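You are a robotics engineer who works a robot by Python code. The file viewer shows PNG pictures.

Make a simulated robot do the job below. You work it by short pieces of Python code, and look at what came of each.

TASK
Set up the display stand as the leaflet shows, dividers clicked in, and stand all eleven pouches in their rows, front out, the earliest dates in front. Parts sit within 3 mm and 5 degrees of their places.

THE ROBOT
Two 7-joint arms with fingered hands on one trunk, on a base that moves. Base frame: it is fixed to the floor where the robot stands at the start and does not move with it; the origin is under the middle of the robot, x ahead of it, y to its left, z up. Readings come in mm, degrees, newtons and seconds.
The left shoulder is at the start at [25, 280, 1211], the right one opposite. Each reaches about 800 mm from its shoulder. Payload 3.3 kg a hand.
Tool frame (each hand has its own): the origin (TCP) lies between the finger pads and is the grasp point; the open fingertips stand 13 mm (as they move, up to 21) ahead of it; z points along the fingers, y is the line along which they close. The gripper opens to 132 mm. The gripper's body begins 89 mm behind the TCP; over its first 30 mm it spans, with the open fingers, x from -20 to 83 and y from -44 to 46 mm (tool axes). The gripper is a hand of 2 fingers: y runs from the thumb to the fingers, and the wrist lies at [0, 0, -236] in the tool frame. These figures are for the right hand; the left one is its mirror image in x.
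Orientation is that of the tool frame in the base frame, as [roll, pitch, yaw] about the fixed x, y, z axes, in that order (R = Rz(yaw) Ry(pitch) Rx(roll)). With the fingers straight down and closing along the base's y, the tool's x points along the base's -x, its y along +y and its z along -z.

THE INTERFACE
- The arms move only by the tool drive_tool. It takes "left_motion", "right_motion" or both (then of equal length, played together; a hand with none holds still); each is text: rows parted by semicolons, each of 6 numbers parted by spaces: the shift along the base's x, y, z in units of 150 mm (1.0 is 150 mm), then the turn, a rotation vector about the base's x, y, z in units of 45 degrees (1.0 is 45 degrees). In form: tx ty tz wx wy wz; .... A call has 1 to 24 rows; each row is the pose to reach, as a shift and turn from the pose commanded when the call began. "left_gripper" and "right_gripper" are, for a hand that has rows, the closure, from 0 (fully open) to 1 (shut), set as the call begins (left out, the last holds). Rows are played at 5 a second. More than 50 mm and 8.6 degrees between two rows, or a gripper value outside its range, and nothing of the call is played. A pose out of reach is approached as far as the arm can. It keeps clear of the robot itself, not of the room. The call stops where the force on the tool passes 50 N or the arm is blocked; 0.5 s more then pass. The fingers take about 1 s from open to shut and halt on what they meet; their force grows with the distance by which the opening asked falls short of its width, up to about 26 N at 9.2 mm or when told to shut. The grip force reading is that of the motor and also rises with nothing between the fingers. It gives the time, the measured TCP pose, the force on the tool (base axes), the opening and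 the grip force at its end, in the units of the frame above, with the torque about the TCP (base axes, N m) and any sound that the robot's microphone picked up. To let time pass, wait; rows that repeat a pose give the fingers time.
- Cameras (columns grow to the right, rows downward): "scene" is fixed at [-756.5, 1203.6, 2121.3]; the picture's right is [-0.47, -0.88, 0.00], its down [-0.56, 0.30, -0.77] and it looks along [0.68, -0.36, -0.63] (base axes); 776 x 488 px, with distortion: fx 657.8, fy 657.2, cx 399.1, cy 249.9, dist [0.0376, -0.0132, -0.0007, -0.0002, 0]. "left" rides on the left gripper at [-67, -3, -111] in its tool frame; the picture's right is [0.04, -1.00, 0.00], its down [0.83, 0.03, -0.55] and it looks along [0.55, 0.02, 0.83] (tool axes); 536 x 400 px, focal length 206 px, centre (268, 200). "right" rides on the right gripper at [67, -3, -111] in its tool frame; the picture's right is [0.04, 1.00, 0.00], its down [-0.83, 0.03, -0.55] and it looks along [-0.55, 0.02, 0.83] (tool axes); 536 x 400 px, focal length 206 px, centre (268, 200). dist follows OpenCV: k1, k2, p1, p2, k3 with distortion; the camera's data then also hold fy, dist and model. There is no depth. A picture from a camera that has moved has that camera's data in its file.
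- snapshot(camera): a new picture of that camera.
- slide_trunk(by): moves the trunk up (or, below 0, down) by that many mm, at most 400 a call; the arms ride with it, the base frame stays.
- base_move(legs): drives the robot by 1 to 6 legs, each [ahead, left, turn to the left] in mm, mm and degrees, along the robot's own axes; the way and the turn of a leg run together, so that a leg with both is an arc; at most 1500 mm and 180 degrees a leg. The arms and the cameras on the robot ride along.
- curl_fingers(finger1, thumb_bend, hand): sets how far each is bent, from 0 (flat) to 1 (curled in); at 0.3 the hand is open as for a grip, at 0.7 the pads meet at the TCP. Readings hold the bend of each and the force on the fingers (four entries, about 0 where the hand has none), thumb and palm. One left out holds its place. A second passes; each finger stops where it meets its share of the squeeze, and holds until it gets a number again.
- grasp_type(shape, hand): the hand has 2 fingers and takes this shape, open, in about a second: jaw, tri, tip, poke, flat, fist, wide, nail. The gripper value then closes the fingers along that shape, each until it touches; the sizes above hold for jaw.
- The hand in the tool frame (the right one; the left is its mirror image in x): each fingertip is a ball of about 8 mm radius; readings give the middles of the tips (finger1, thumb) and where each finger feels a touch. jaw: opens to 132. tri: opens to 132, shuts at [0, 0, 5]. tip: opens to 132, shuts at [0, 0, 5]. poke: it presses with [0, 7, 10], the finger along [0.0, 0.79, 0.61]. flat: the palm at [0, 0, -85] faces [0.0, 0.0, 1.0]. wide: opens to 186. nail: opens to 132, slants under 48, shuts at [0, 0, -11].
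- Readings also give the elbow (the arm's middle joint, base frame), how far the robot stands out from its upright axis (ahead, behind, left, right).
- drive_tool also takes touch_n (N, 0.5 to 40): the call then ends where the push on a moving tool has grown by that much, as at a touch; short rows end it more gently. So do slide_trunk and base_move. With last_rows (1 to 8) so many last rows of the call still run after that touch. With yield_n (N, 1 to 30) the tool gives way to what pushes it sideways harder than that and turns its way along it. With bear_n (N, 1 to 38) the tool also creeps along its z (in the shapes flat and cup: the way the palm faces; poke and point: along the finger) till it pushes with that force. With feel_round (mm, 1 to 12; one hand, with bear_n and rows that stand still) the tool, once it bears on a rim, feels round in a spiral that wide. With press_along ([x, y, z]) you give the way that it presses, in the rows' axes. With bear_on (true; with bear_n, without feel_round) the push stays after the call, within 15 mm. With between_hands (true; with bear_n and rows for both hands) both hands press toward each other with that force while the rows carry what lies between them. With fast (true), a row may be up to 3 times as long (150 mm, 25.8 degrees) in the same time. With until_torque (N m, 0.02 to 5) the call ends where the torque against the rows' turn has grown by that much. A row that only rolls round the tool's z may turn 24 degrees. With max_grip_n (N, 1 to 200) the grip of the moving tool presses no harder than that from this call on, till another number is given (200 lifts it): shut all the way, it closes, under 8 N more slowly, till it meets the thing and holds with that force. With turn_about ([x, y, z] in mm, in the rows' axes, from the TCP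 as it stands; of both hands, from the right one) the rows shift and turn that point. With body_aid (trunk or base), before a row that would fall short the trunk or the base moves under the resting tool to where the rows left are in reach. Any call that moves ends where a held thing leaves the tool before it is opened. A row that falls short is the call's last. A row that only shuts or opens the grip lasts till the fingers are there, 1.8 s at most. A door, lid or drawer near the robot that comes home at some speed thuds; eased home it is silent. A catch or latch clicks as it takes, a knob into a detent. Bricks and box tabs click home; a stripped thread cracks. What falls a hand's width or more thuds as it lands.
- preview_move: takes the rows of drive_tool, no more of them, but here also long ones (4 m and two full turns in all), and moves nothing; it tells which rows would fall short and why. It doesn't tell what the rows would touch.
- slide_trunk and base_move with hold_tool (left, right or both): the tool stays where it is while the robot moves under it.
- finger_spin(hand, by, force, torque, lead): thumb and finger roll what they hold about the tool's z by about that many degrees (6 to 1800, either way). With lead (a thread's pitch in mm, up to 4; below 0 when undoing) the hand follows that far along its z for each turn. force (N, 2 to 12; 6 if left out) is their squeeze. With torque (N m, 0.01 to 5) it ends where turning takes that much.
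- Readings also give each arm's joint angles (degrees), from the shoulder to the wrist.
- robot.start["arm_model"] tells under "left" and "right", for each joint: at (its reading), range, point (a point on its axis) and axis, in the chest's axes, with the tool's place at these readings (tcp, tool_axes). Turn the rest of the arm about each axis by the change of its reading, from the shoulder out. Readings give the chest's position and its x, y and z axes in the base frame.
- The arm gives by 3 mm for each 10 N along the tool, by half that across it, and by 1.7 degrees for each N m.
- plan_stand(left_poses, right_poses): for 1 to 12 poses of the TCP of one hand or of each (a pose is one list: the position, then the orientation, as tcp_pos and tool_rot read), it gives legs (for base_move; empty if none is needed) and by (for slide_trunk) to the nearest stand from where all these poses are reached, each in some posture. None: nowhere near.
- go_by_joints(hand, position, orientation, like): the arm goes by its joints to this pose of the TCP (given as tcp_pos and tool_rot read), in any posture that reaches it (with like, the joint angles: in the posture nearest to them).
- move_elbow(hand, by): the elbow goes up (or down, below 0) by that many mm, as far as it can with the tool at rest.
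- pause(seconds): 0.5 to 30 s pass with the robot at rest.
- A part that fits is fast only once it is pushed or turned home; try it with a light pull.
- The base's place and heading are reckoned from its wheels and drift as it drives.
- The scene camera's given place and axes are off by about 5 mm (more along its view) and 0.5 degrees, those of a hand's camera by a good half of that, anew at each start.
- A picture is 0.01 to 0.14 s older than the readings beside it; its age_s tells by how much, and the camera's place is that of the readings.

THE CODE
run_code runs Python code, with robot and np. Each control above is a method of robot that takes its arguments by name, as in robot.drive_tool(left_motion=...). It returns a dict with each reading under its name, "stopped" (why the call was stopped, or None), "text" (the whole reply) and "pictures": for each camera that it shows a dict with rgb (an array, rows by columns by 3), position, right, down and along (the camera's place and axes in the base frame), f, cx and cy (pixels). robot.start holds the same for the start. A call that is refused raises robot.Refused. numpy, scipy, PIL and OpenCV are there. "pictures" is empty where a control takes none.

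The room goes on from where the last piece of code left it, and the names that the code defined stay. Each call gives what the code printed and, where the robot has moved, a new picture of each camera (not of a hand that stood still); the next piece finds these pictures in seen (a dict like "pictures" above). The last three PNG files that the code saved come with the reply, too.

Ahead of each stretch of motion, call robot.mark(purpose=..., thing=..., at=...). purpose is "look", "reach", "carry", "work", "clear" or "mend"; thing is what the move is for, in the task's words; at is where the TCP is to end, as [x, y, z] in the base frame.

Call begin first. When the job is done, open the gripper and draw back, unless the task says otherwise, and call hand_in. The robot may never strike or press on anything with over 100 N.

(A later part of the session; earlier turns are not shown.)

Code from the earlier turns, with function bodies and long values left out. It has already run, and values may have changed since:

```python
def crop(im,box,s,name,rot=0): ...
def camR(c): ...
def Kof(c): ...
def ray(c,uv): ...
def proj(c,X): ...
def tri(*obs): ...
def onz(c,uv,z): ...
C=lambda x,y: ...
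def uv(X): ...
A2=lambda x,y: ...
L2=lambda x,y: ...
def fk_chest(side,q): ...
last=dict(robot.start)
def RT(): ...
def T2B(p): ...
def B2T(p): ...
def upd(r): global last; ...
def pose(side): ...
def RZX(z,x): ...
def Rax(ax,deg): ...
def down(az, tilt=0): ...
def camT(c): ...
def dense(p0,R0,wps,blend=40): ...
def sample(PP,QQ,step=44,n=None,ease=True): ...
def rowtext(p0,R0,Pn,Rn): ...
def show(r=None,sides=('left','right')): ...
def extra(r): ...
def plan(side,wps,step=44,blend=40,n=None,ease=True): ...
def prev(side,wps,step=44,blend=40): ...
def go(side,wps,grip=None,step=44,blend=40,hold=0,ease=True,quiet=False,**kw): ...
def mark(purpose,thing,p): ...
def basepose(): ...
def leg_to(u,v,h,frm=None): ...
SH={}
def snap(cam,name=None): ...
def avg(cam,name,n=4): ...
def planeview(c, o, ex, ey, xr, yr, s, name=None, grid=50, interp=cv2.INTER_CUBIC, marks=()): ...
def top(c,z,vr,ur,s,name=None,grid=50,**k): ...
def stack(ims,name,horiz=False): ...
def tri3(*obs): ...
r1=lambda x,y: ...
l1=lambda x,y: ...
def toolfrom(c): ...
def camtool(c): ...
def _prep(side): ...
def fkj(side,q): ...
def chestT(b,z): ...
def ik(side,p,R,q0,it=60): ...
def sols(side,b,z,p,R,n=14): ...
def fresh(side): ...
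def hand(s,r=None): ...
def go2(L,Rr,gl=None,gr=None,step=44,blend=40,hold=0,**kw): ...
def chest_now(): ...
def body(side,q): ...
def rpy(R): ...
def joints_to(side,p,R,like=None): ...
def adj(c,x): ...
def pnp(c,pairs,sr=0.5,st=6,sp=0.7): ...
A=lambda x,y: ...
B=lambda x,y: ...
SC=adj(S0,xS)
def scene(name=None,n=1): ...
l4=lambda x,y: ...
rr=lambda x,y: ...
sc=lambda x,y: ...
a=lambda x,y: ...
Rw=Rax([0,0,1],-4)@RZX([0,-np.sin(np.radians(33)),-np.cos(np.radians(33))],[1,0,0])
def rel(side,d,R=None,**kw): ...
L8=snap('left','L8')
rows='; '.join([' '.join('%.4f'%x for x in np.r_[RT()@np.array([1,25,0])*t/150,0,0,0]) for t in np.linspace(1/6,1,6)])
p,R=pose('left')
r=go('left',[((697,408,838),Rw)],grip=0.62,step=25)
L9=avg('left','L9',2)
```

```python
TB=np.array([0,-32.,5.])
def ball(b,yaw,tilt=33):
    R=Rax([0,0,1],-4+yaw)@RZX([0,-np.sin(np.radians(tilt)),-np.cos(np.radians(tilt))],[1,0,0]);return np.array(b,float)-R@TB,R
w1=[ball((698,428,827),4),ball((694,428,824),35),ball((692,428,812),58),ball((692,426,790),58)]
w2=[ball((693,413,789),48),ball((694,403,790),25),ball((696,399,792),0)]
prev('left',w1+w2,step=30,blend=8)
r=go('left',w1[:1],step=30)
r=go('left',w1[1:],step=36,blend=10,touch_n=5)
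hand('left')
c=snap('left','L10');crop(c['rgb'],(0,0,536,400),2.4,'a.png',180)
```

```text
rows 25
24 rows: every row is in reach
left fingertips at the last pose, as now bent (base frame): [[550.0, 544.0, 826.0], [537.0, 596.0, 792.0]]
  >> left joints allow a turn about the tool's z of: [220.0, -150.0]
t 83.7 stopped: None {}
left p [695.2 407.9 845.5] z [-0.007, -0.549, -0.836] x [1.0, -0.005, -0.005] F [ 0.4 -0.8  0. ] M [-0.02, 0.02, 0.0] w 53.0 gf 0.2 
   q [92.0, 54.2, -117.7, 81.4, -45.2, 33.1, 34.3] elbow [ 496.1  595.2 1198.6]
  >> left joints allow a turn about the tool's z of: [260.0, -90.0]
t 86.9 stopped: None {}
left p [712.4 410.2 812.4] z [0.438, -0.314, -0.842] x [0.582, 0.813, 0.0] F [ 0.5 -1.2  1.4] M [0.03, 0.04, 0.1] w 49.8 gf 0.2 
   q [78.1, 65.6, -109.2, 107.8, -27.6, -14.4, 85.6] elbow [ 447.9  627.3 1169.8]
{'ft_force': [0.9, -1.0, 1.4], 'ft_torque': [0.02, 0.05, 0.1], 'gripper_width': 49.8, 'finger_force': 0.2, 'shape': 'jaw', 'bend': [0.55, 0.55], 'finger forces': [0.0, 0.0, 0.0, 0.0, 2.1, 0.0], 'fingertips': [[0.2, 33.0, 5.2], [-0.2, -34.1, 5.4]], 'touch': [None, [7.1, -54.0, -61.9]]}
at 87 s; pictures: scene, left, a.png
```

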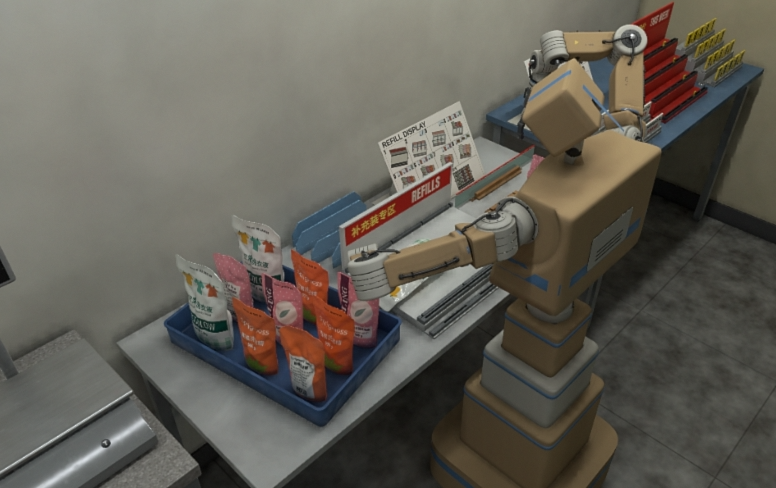

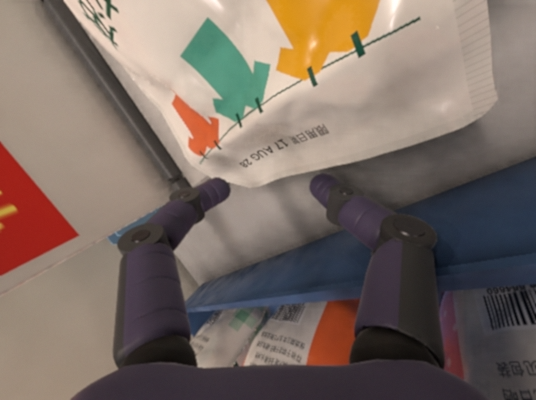

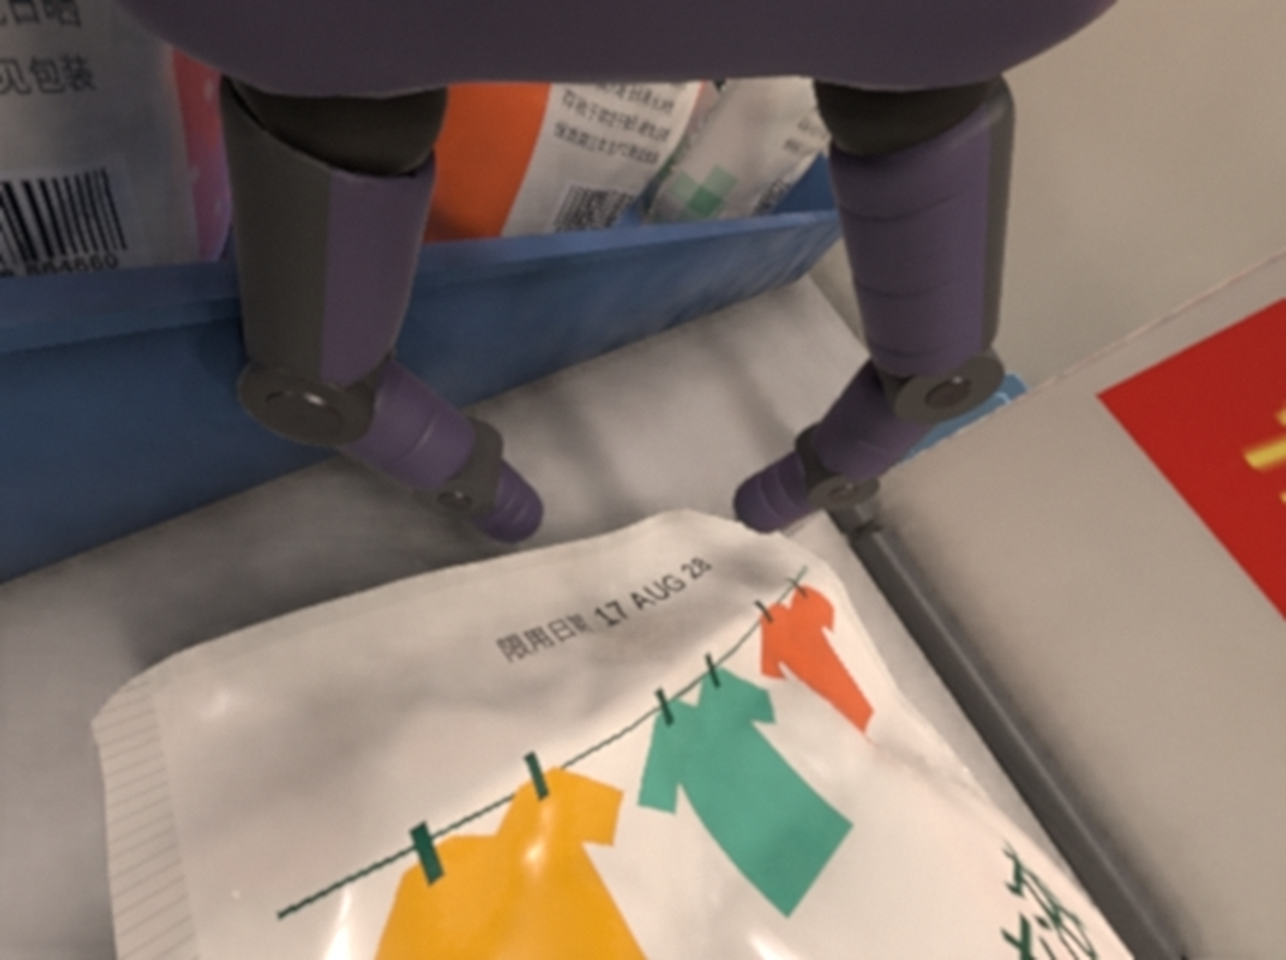

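```python
w2=[ball((693,410,789),56),ball((694,401,790),32),ball((696,398,792),0)]
r=go('left',w2,step=34,blend=10,touch_n=7)
hand('left')
c=snap('left','L10');crop(c['rgb'],(0,0,536,400),2.4,'a.png',180)
```

```text
>> left joints allow a turn about the tool's z of: [220.0, -160.0]
t 90.2 stopped: None {}
left p [695.1 374.9 814.9] z [-0.039, -0.552, -0.833] x [0.997, -0.075, 0.003] F [1.  2.5 0.4] M [0.0, 0.0, 0.03] w 51.4 gf 0.1 
   q [87.4, 48.2, -119.0, 78.8, -39.9, 32.1, 34.1] elbow [ 518.3  578.3 1184.6]
{'ft_force': [0.2, 2.7, 0.4], 'ft_torque': [0.0, 0.0, 0.03], 'gripper_width': 51.4, 'finger_force': 0.1, 'shape': 'jaw', 'bend': [0.53, 0.55], 'finger forces': [0.1, 0.0, 0.0, 0.0, 0.0, 0.0], 'fingertips': [[-0.6, 34.9, 5.7], [-0.1, -34.3, 5.3]]}
at 90 s; pictures: scene, left, a.png
```

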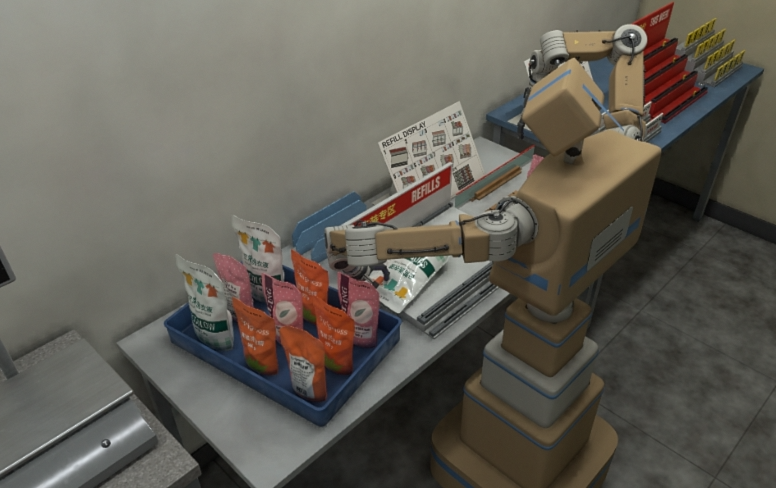

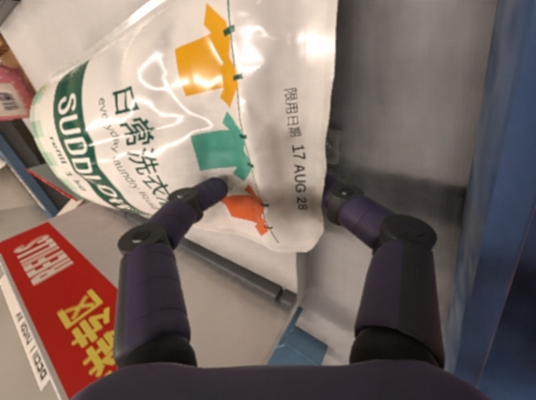

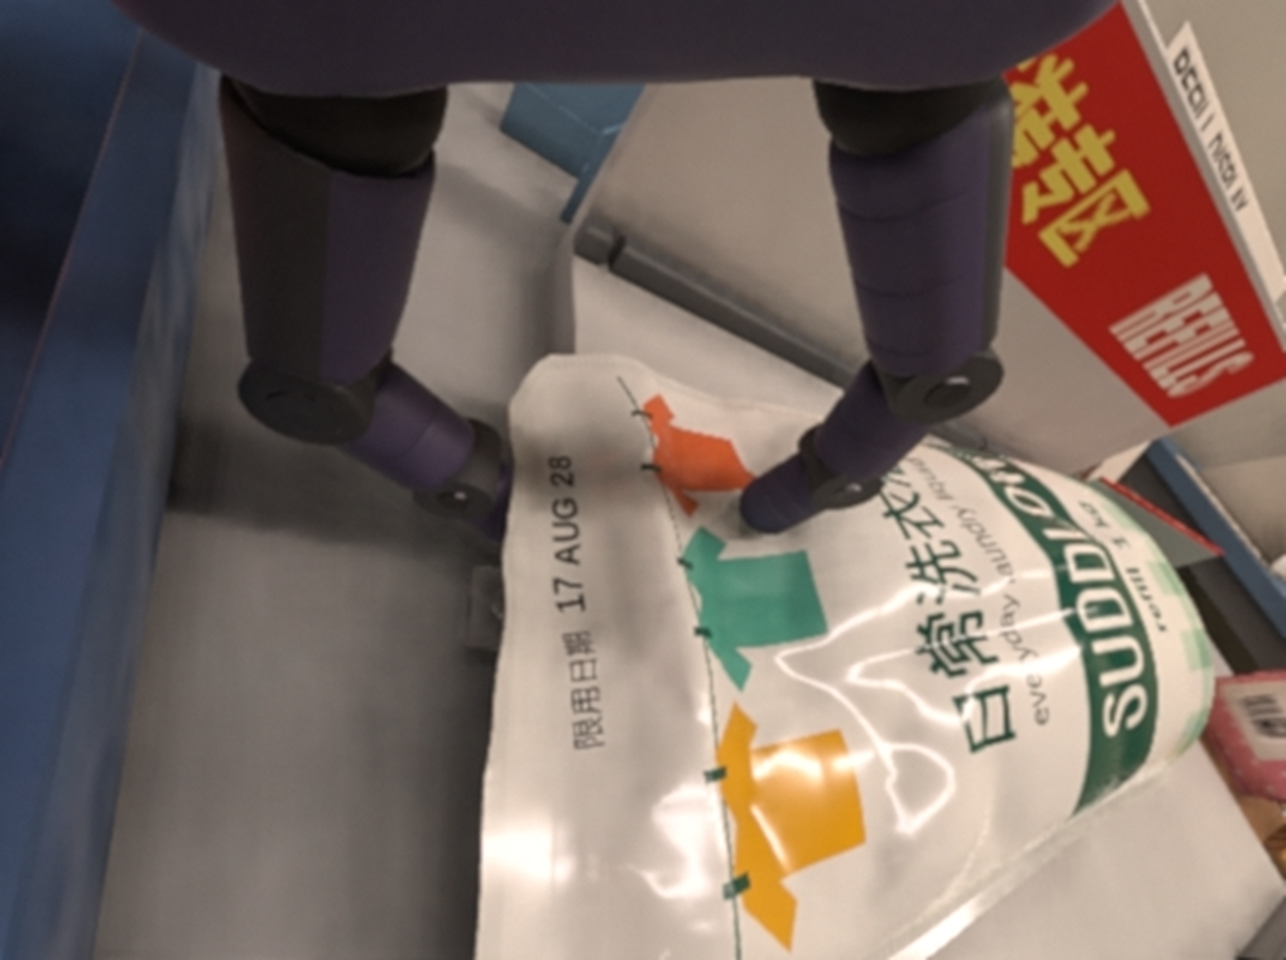

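```python
c=SH['L10'];print(c['position'])
top(c,808,(460,260),(800,600),4,'b.png',grid=10)
```

```text
[634.5 443.8 905.4]
at 90 s; pictures: b.png
```

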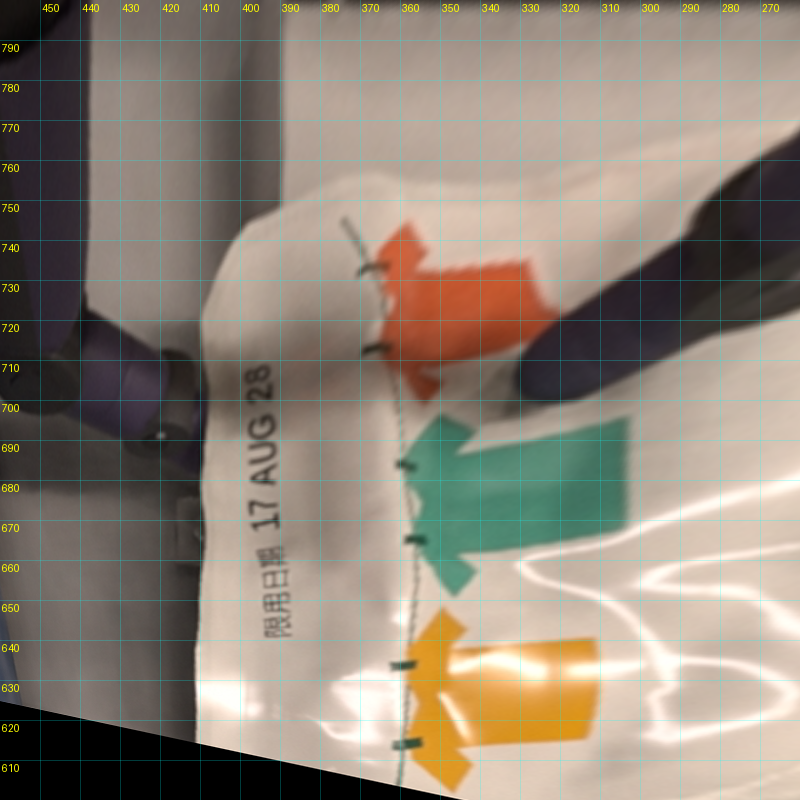

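```python
r=go('left',[ball((695,397,799),2,38),ball((672,396,800),7,38)],step=20,blend=4,touch_n=7)
hand('left')
c=snap('left','L11');crop(c['rgb'],(0,0,536,400),2.2,'a.png',180)
```

```text
>> left joints allow a turn about the tool's z of: [220.0, -140.0]
t 91.8 stopped: None {}
left p [672.9 373.6 822.2] z [0.028, -0.611, -0.791] x [0.999, 0.051, -0.003] F [0.7 0.2 0.1] M [0.04, 0.02, -0.01] w 51.4 gf 0.2 
   q [84.5, 57.6, -114.7, 89.4, -36.5, 27.0, 39.9] elbow [ 486.5  607.3 1178.7]
{'ft_force': [0.6, 0.4, 0.1], 'ft_torque': [0.03, 0.03, -0.01], 'gripper_width': 51.4, 'finger_force': 0.2, 'shape': 'jaw', 'bend': [0.55, 0.54], 'finger forces': [0.1, 0.1, 0.0, 0.0, 0.0, 0.0], 'fingertips': [[0.1, 33.0, 4.7], [0.8, -35.6, 5.0]]}
at 92 s; pictures: scene, left, a.png
```

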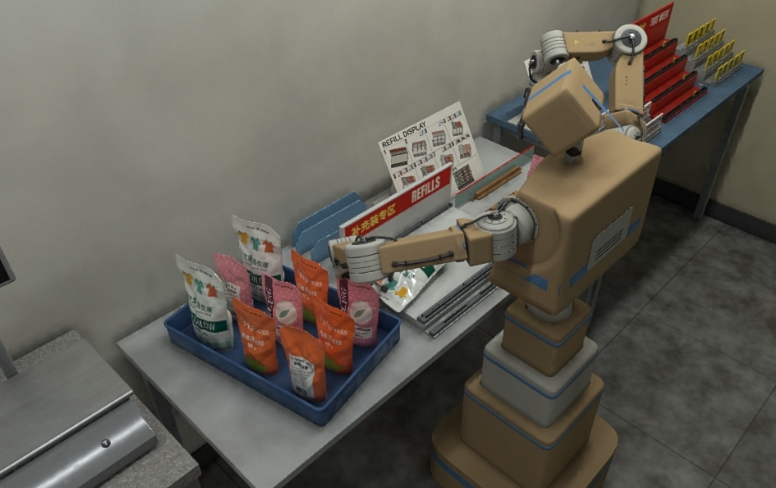

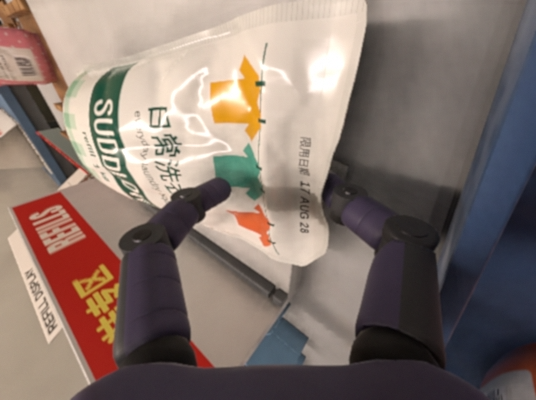

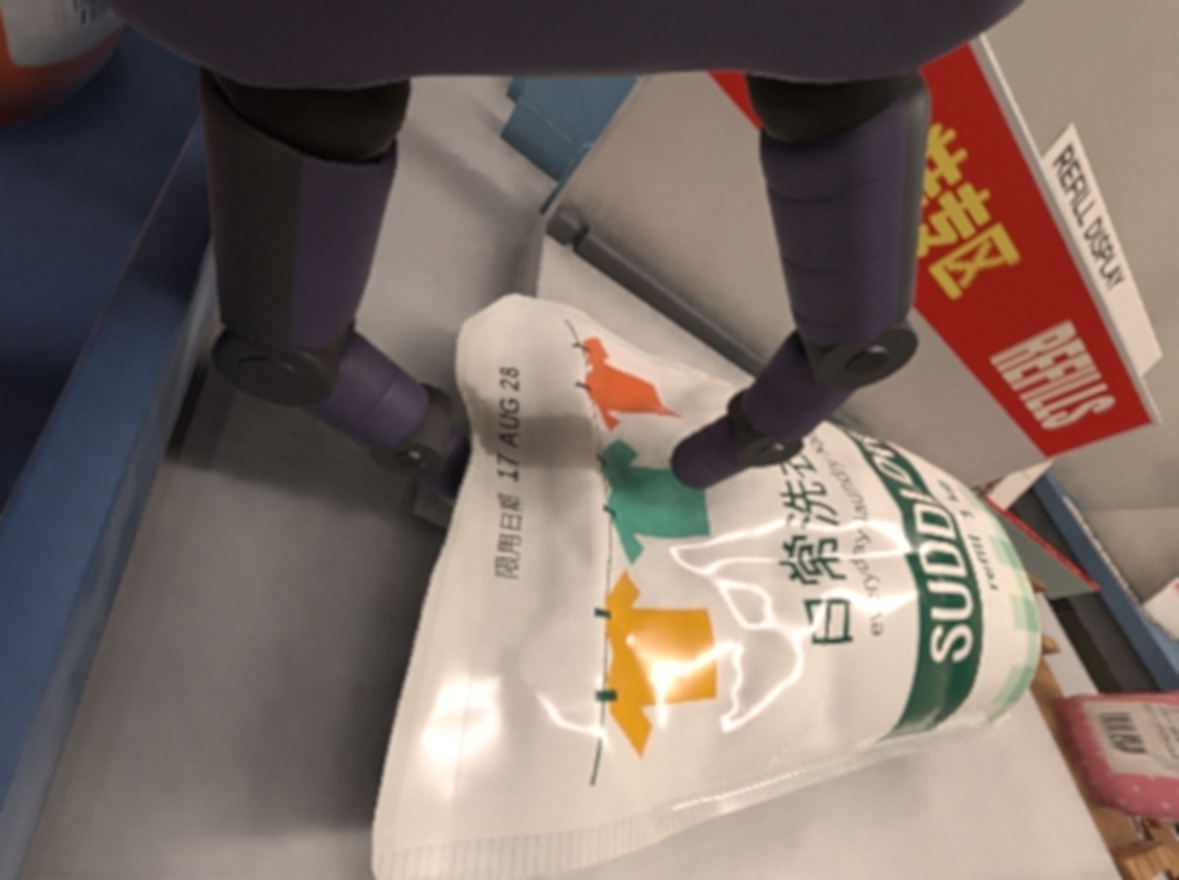

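```python
p,R=pose('left')
r=go('left',[(p+[0,-3,6],None)],grip=1.0,step=2,hold=4,max_grip_n=24,ease=False)
hand('left')
c=snap('left','L12');crop(c['rgb'],(0,0,536,400),2.2,'a.png',180)
```

```text
>> left joints allow a turn about the tool's z of: [220.0, -140.0]
t 94.7 stopped: None {}
left p [672.9 370.6 829.9] z [0.028, -0.611, -0.791] x [0.999, 0.051, -0.003] F [-0.7  1.1  0.6] M [0.03, -0.03, -0.01] w 4.8 gf 25.0 
   q [88.0, 57.5, -117.9, 91.2, -35.1, 27.1, 42.2] elbow [ 486.5  607.4 1187.1]
{'ft_force': [-1.0, 0.8, 0.6], 'mean force': [-0.29, 1.45, -0.19], 'ft_torque': [0.04, -0.02, -0.01], 'gripper_width': 4.8, 'finger_force': 25.0, 'shape': 'jaw', 'bend': [0.72, 0.65], 'finger forces': [0.0, 0.1, 0.0, 0.1, 0.0, 0.1], 'fingertips': [[-0.2, 3.1, 5.1], [-0.5, -13.3, 2.4]]}
at 95 s; pictures: scene, left, a.png
```

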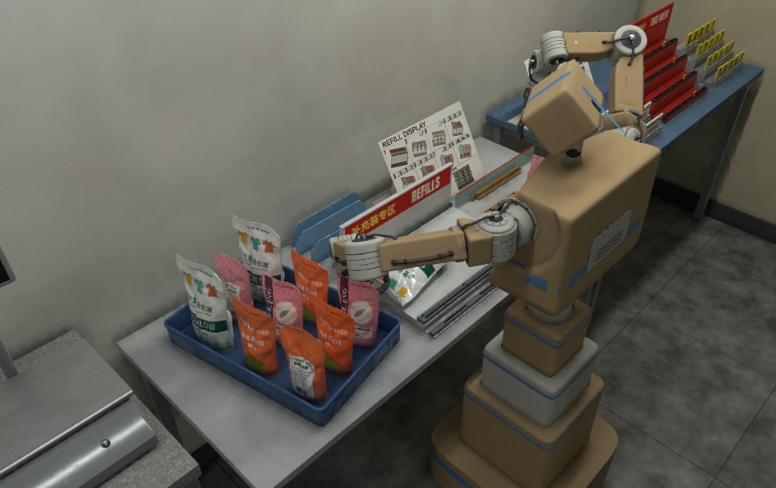

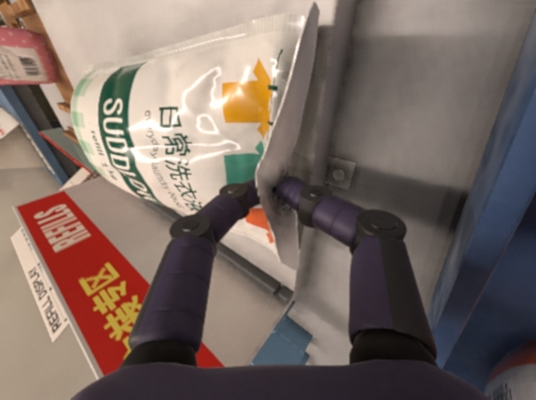

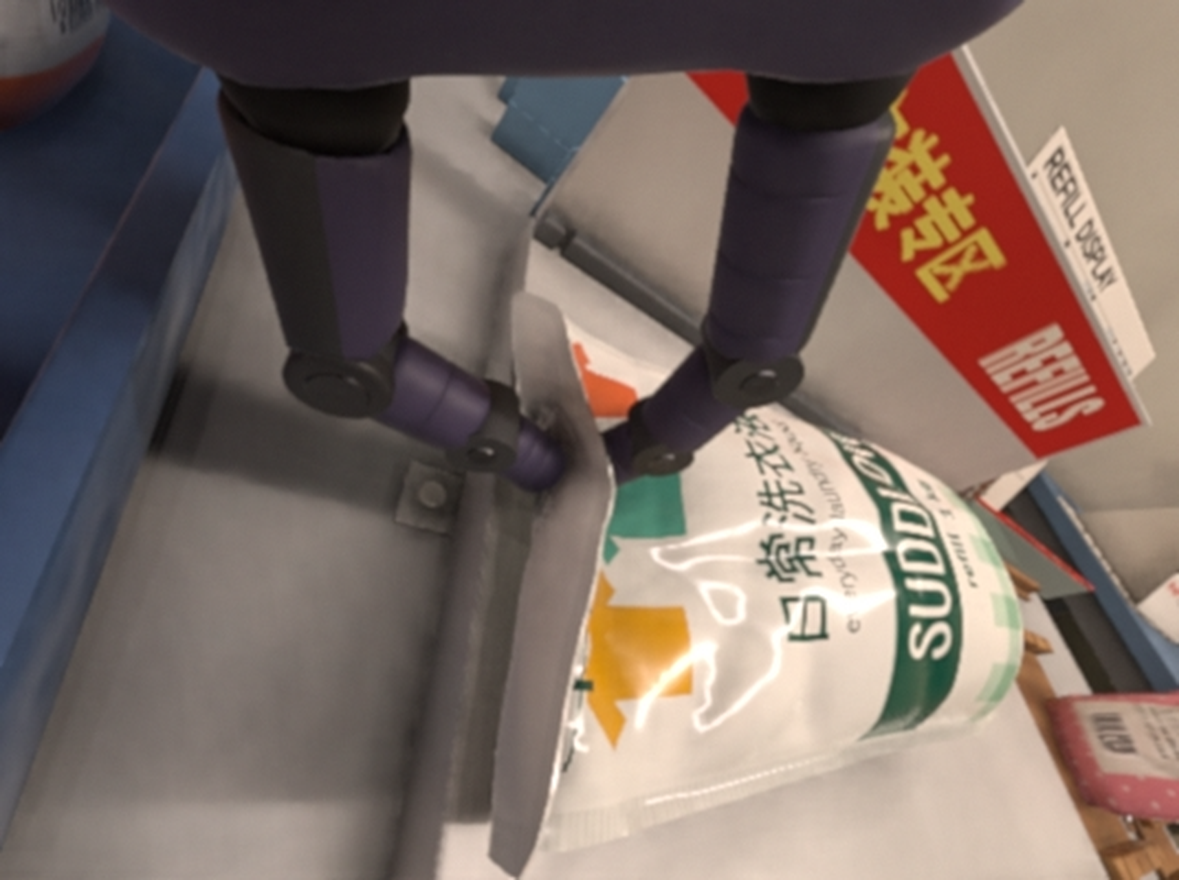

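```python
def Rt(yaw,tilt): return Rax([0,0,1],yaw)@RZX([0,-np.sin(np.radians(tilt)),-np.cos(np.radians(tilt))],[1,0,0])
mark('carry','white pouch off the stand',(790,438,1005))
r=go('left',[((675,360,900),Rt(4,36)),((682,315,975),Rt(4,22)),((690,262,1020),Rt(4,10))],step=20,hold=2)
hand('left')
c=snap('left','L13');crop(c['rgb'],(0,0,536,400),2.2,'a.png',180)
```

```text
>> left joints allow a turn about the tool's z of: [260.0, -90.0]
t 99.3 stopped: None {}
left p [ 690.9  261.9 1018.6] z [0.012, -0.17, -0.985] x [0.998, 0.07, 0.0] F [-0.1 -1.1 -5.3] M [0.04, 0.02, -0.01] w 0.0 gf 24.0 
   q [118.8, 26.5, -106.2, 99.2, -72.2, 25.6, 79.5] elbow [ 555.1  479.7 1328.2]
{'ft_force': [0.2, -1.1, -5.3], 'mean force': [0.18, -1.2, -5.43], 'ft_torque': [0.03, 0.03, -0.01], 'gripper_width': 0.0, 'finger_force': 24.0, 'shape': 'jaw', 'bend': [0.63, 0.83], 'finger forces': [0.1, 0.1, 0.0, 0.0, 0.0, 0.0], 'fingertips': [[-0.3, 16.6, 11.1], [-0.1, 5.7, -5.4]]}
at 99 s; pictures: scene, left, a.png
```

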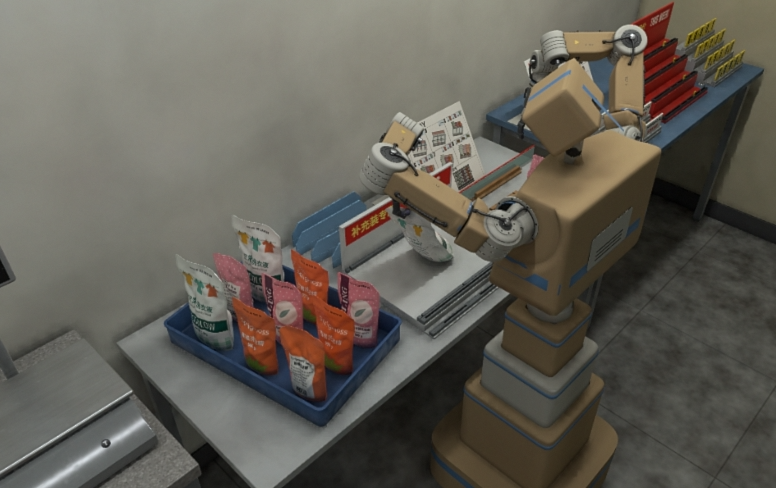

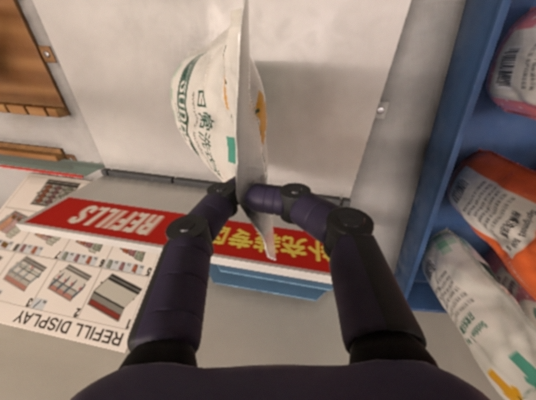

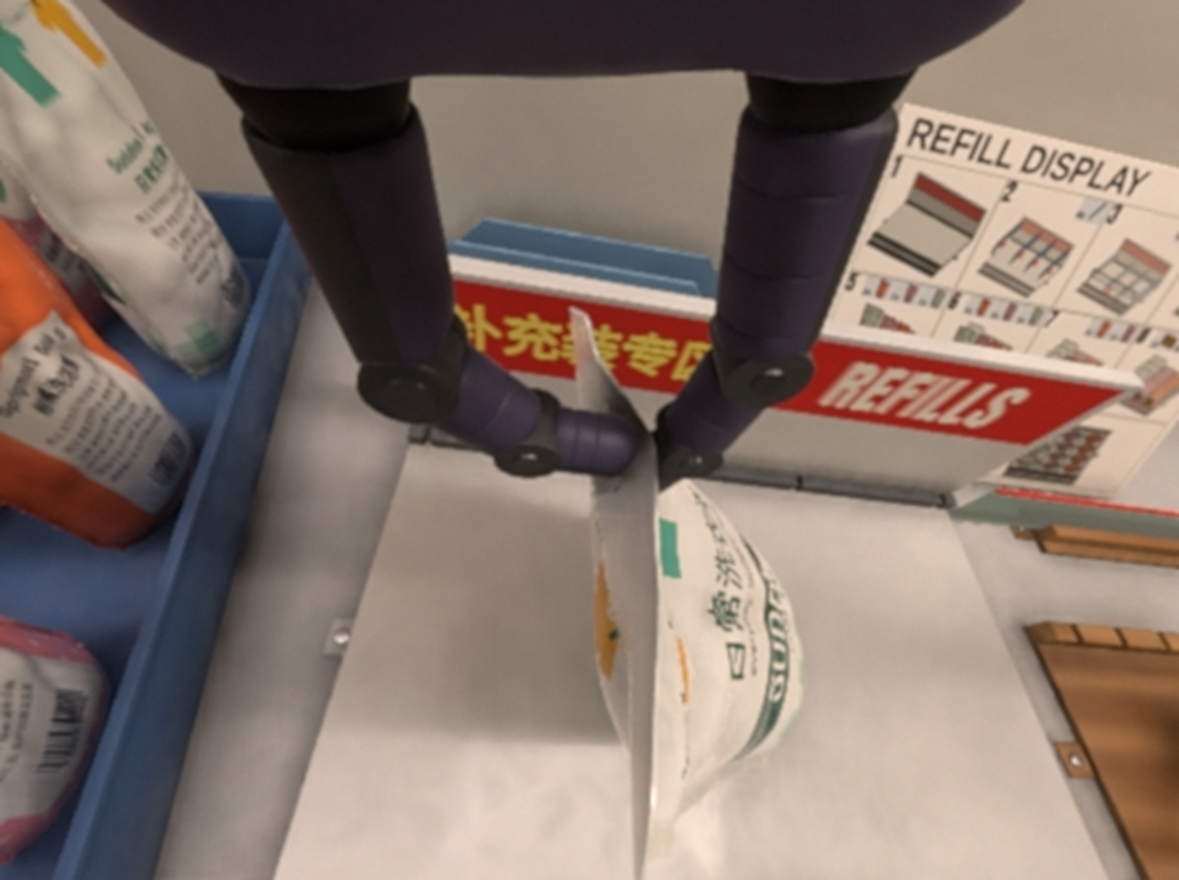

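```python
r=go('left',[((694,245,1040),Rt(4,4)),((698,250,1062),Rt(4,2))],step=14,hold=3)
hand('left')
c=snap('left','L14');crop(c['rgb'],(0,0,536,400),2.2,'a.png',180)
wg=[((715,385,1062),Rt(4,0)),((748,424,1062),Rt(5,0)),((808,450,1058),Rt(5,0))]
prev('left',wg+[((808,450,1010),None)],step=25)
c=scene();crop(c['rgb'],(340,130,500,320),5,'b.png')
```

```text
>> left joints allow a turn about the tool's z of: [270.0, -90.0]
t 103.7 stopped: None {}
left p [ 696.8  250.8 1062.4] z [0.005, -0.038, -0.999] x [0.997, 0.075, 0.002] F [-1.2 -0.7 -7.5] M [0.04, 0.02, -0.02] w 0.0 gf 23.6 
   q [129.9, 13.2, -116.3, 89.3, -71.7, 37.8, 78.8] elbow [ 543.2  419.5 1380.3]
{'ft_force': [-0.9, -1.0, -7.5], 'mean force': [0.41, -1.28, -7.06], 'ft_torque': [0.03, 0.03, -0.02], 'gripper_width': 0.0, 'finger_force': 23.6, 'shape': 'jaw', 'bend': [0.63, 0.76], 'finger forces': [0.0, 0.1, 0.1, 0.0, 0.0, 0.1], 'fingertips': [[-0.3, 16.6, 11.1], [-0.1, 4.5, -3.5]]}
13 rows: left hand would fall short: row 11, 12 (row 11: joint 3, 5 at its end (1 is at the shoulder); short by 14.0 mm and 1.0 degrees; another posture of the arm reaches the last pose; with body_aid the robot looks for a place from which the rows are in reach)
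left fingertips at the last pose, as now bent (base frame): [[637.0, 662.0, 999.0], [632.0, 674.0, 1012.0]]
at 104 s; pictures: scene, left, a.png, b.png
```

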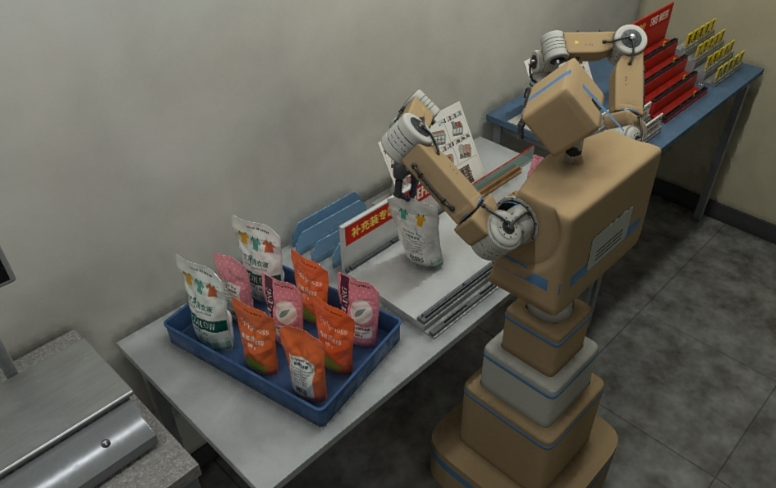

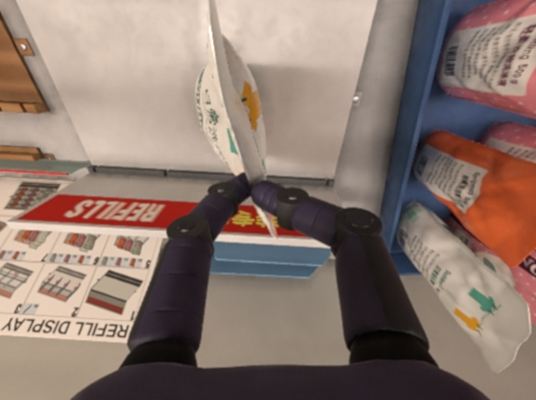

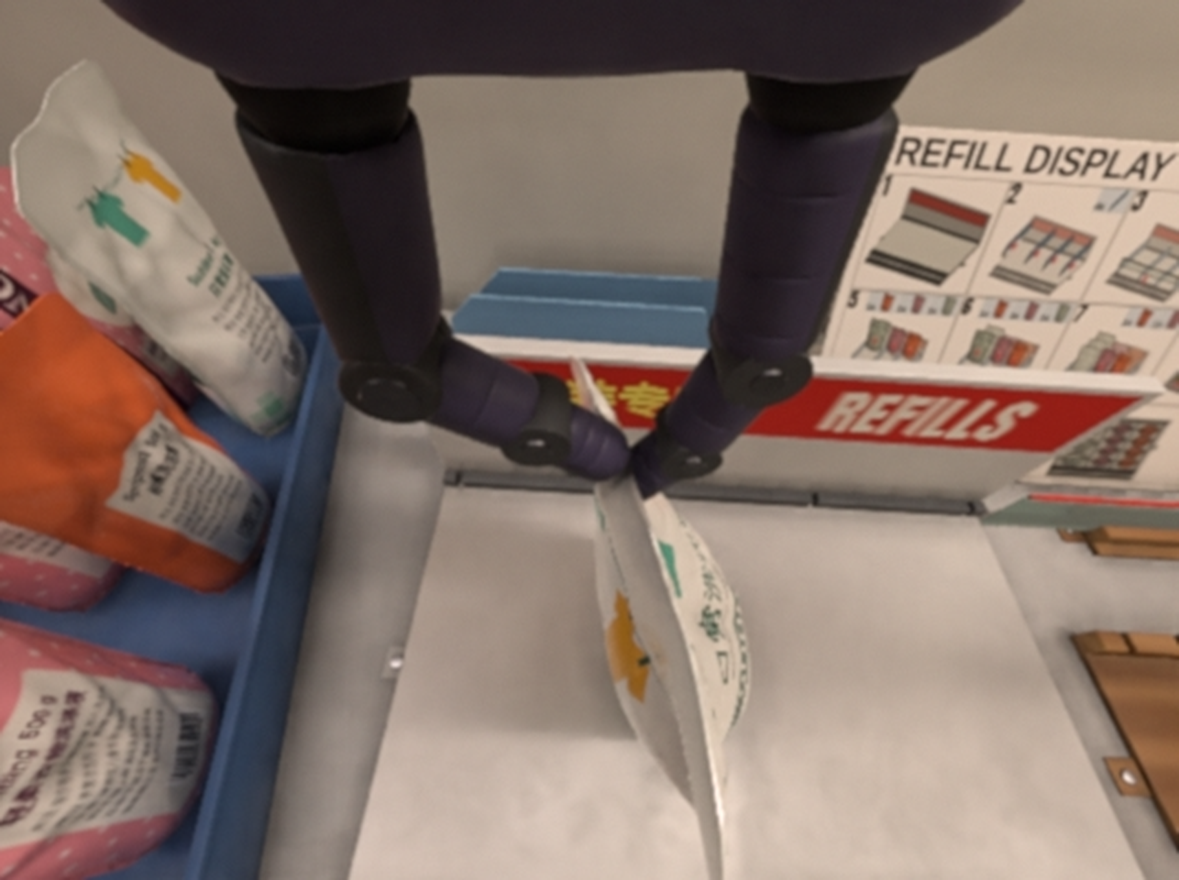

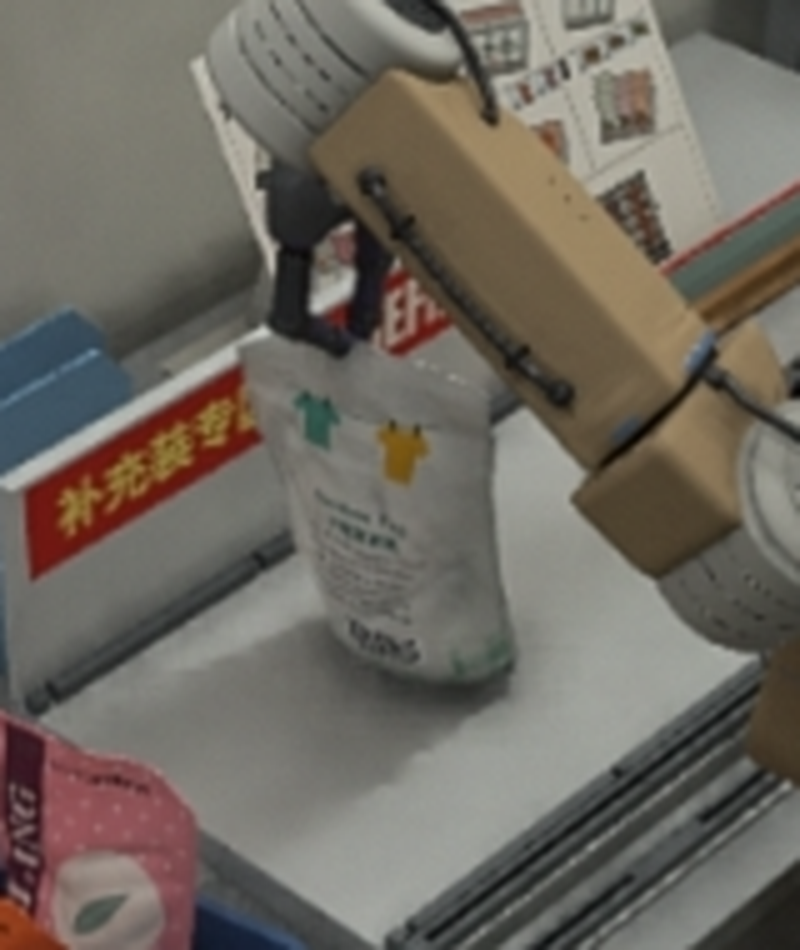

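```python
c=SH['L14'];f=lambda x,y:(536-x/2.2,400-y/2.2)
a=onz(c,f(755,660),835);b=onz(c,f(612,660),900);print(a,b,onz(SC,(340+512/5,130+672/5),790),onz(SC,(340+400/5,130+680/5),790))
mark('mend','white pouch',(692,232,1046))
p,R=pose('left')
r=go('left',[(p+[-3,-18,-14],None)],step=7,hold=2)
hand('left')
c=snap('left','L15');stack([top(c,z,(340,120),(820,580),2.8,grid=20) for z in (830,1040)],'a.png',True);print(c['position'])
c=scene();crop(c['rgb'],(340,130,500,320),5,'b.png')
```

```text
[683.9 126.  835. ] [671.  229.1 900. ] [644.7 143.6 790. ] [690.5 197.6 790. ]
  >> left joints allow a turn about the tool's z of: [270.0, -90.0]
t 105.8 stopped: None {}
left p [ 693.6  232.9 1049.5] z [0.005, -0.04, -0.999] x [0.997, 0.075, 0.002] F [-0.8  0.2 -1. ] M [0.04, 0.01, -0.01] w 0.0 gf 24.1 
   q [127.8, 11.6, -114.7, 90.1, -70.8, 35.7, 82.2] elbow [ 546.7  409.5 1372.2]
{'ft_force': [-0.8, 0.0, -1.0], 'mean force': [-0.34, 0.37, -0.69], 'ft_torque': [0.04, 0.02, -0.01], 'gripper_width': 0.0, 'finger_force': 24.1, 'shape': 'jaw', 'bend': [0.63, 0.76], 'finger forces': [0.0, 0.0, 0.0, 0.0, 0.1, 0.0], 'fingertips': [[0.4, 14.3, 10.9], [-0.5, 3.1, -1.7]]}
[ 627.9  233.6 1160.3]
at 106 s; pictures: scene, left, a.png, b.png
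```

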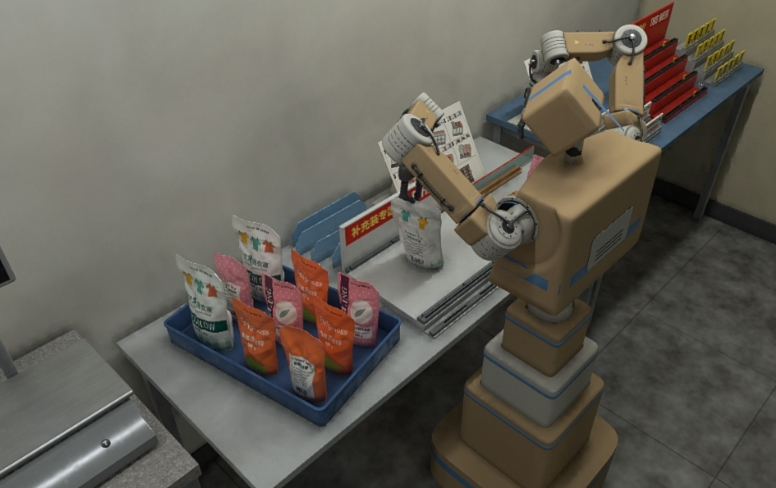

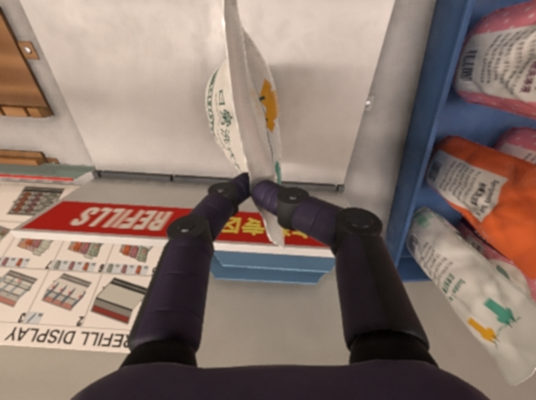

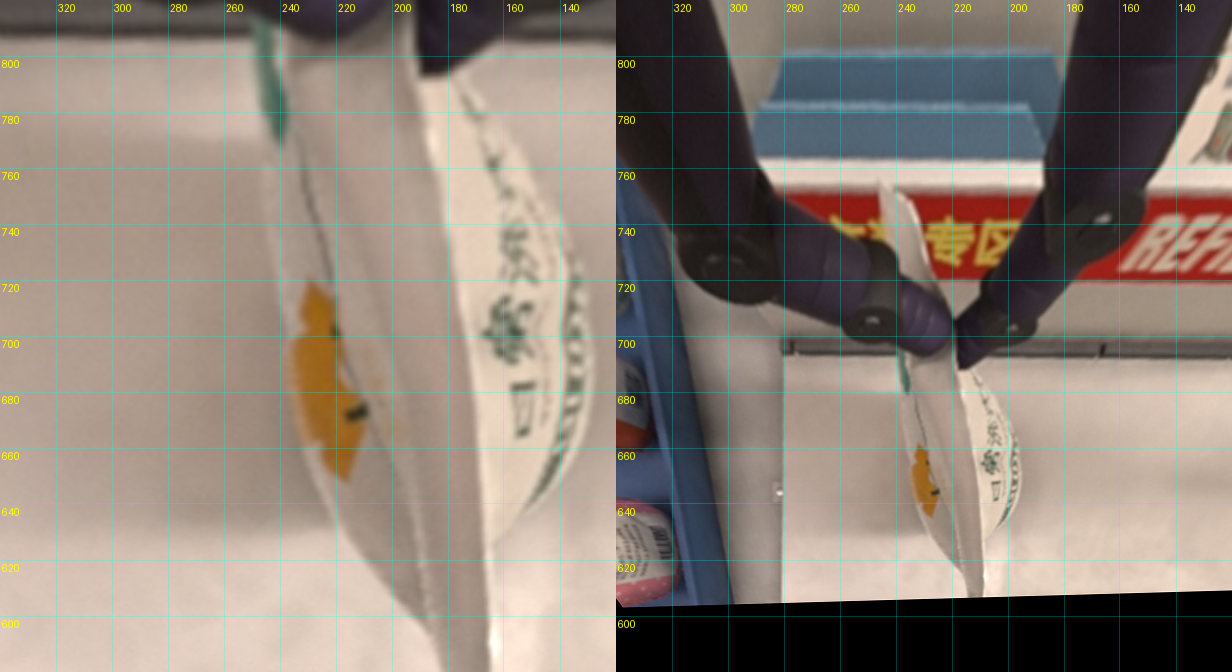

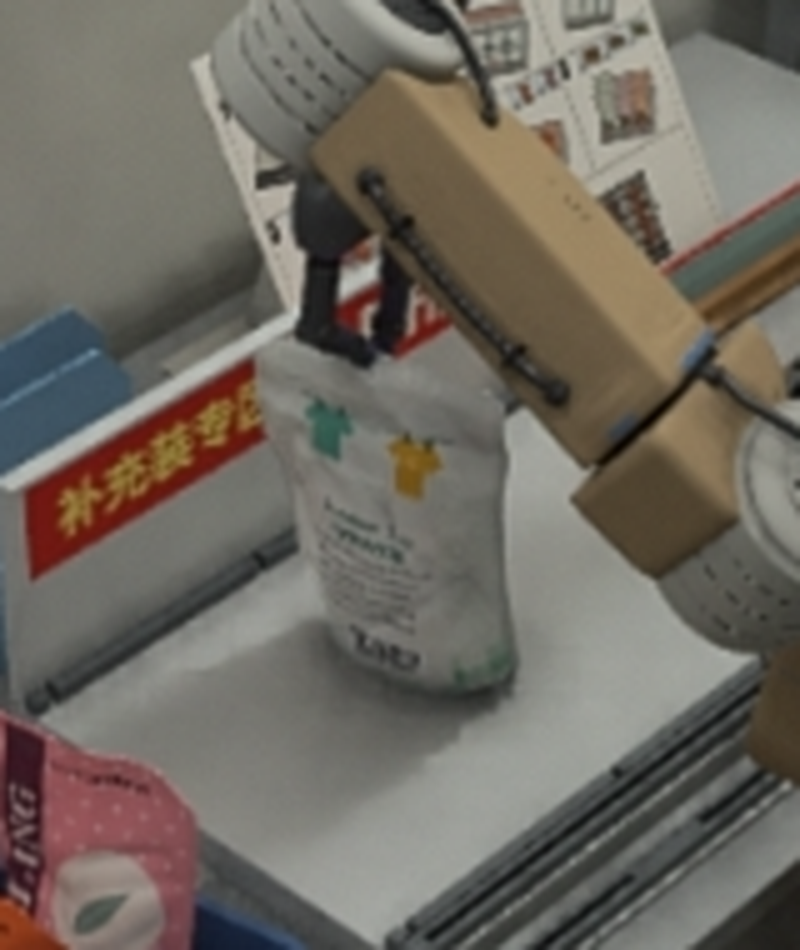

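```python
p,R=pose('left')
r=go('left',[(p+[0,-50,-2],down(8))],step=14,hold=2);print(last['left_mean force'])
r=go('left',[(pose('left')[0]+[0,-6,0],None)],grip=0.55,hold=4)
hand('left')
c=snap('left','L16');stack([top(c,z,(300,80),(820,580),2.8,grid=20) for z in (830,1055)],'a.png',True);print(c['position'])
c=scene();crop(c['rgb'],(340,130,500,320),5,'b.png')
```

```text
>> left joints allow a turn about the tool's z of: [280.0, -90.0]
t 107.6 stopped: None {}
left p [ 695.7  179.9 1046.2] z [-0.001, 0.005, -1.0] x [0.991, 0.134, 0.0] F [0.3 0.1 1.3] M [0.01, 0.04, -0.01] w 0.0 gf 23.7 
   q [128.6, -1.1, -117.9, 81.0, -68.2, 40.9, 88.8] elbow [ 546.9  347.5 1375.6]
[0.43, 0.38, 1.04]
  >> left joints allow a turn about the tool's z of: [280.0, -90.0]
t 109.1 stopped: None {}
left p [ 695.3  174.5 1045.5] z [-0.0, 0.003, -1.0] x [0.991, 0.134, 0.0] F [-0.8  0.4 -0.9] M [-0.02, 0.01, -0.01] w 64.4 gf 0.1 
   q [128.4, -2.0, -117.8, 80.1, -68.2, 41.2, 88.9] elbow [ 547.8  340.2 1374. ]
{'ft_force': [-0.9, 0.1, -0.9], 'mean force': [-0.06, 0.66, -0.04], 'ft_torque': [-0.02, 0.0, -0.01], 'gripper_width': 64.4, 'finger_force': 0.1, 'shape': 'jaw', 'bend': [0.52, 0.48], 'finger forces': [0.1, 0.0, 0.0, 0.1, 0.0, 0.0], 'fingertips': [[0.1, 37.6, 4.4], [0.6, -43.5, 4.8]]}
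[ 629.4  169.4 1158. ]
at 110 s; pictures: scene, left, a.png, b.png
```

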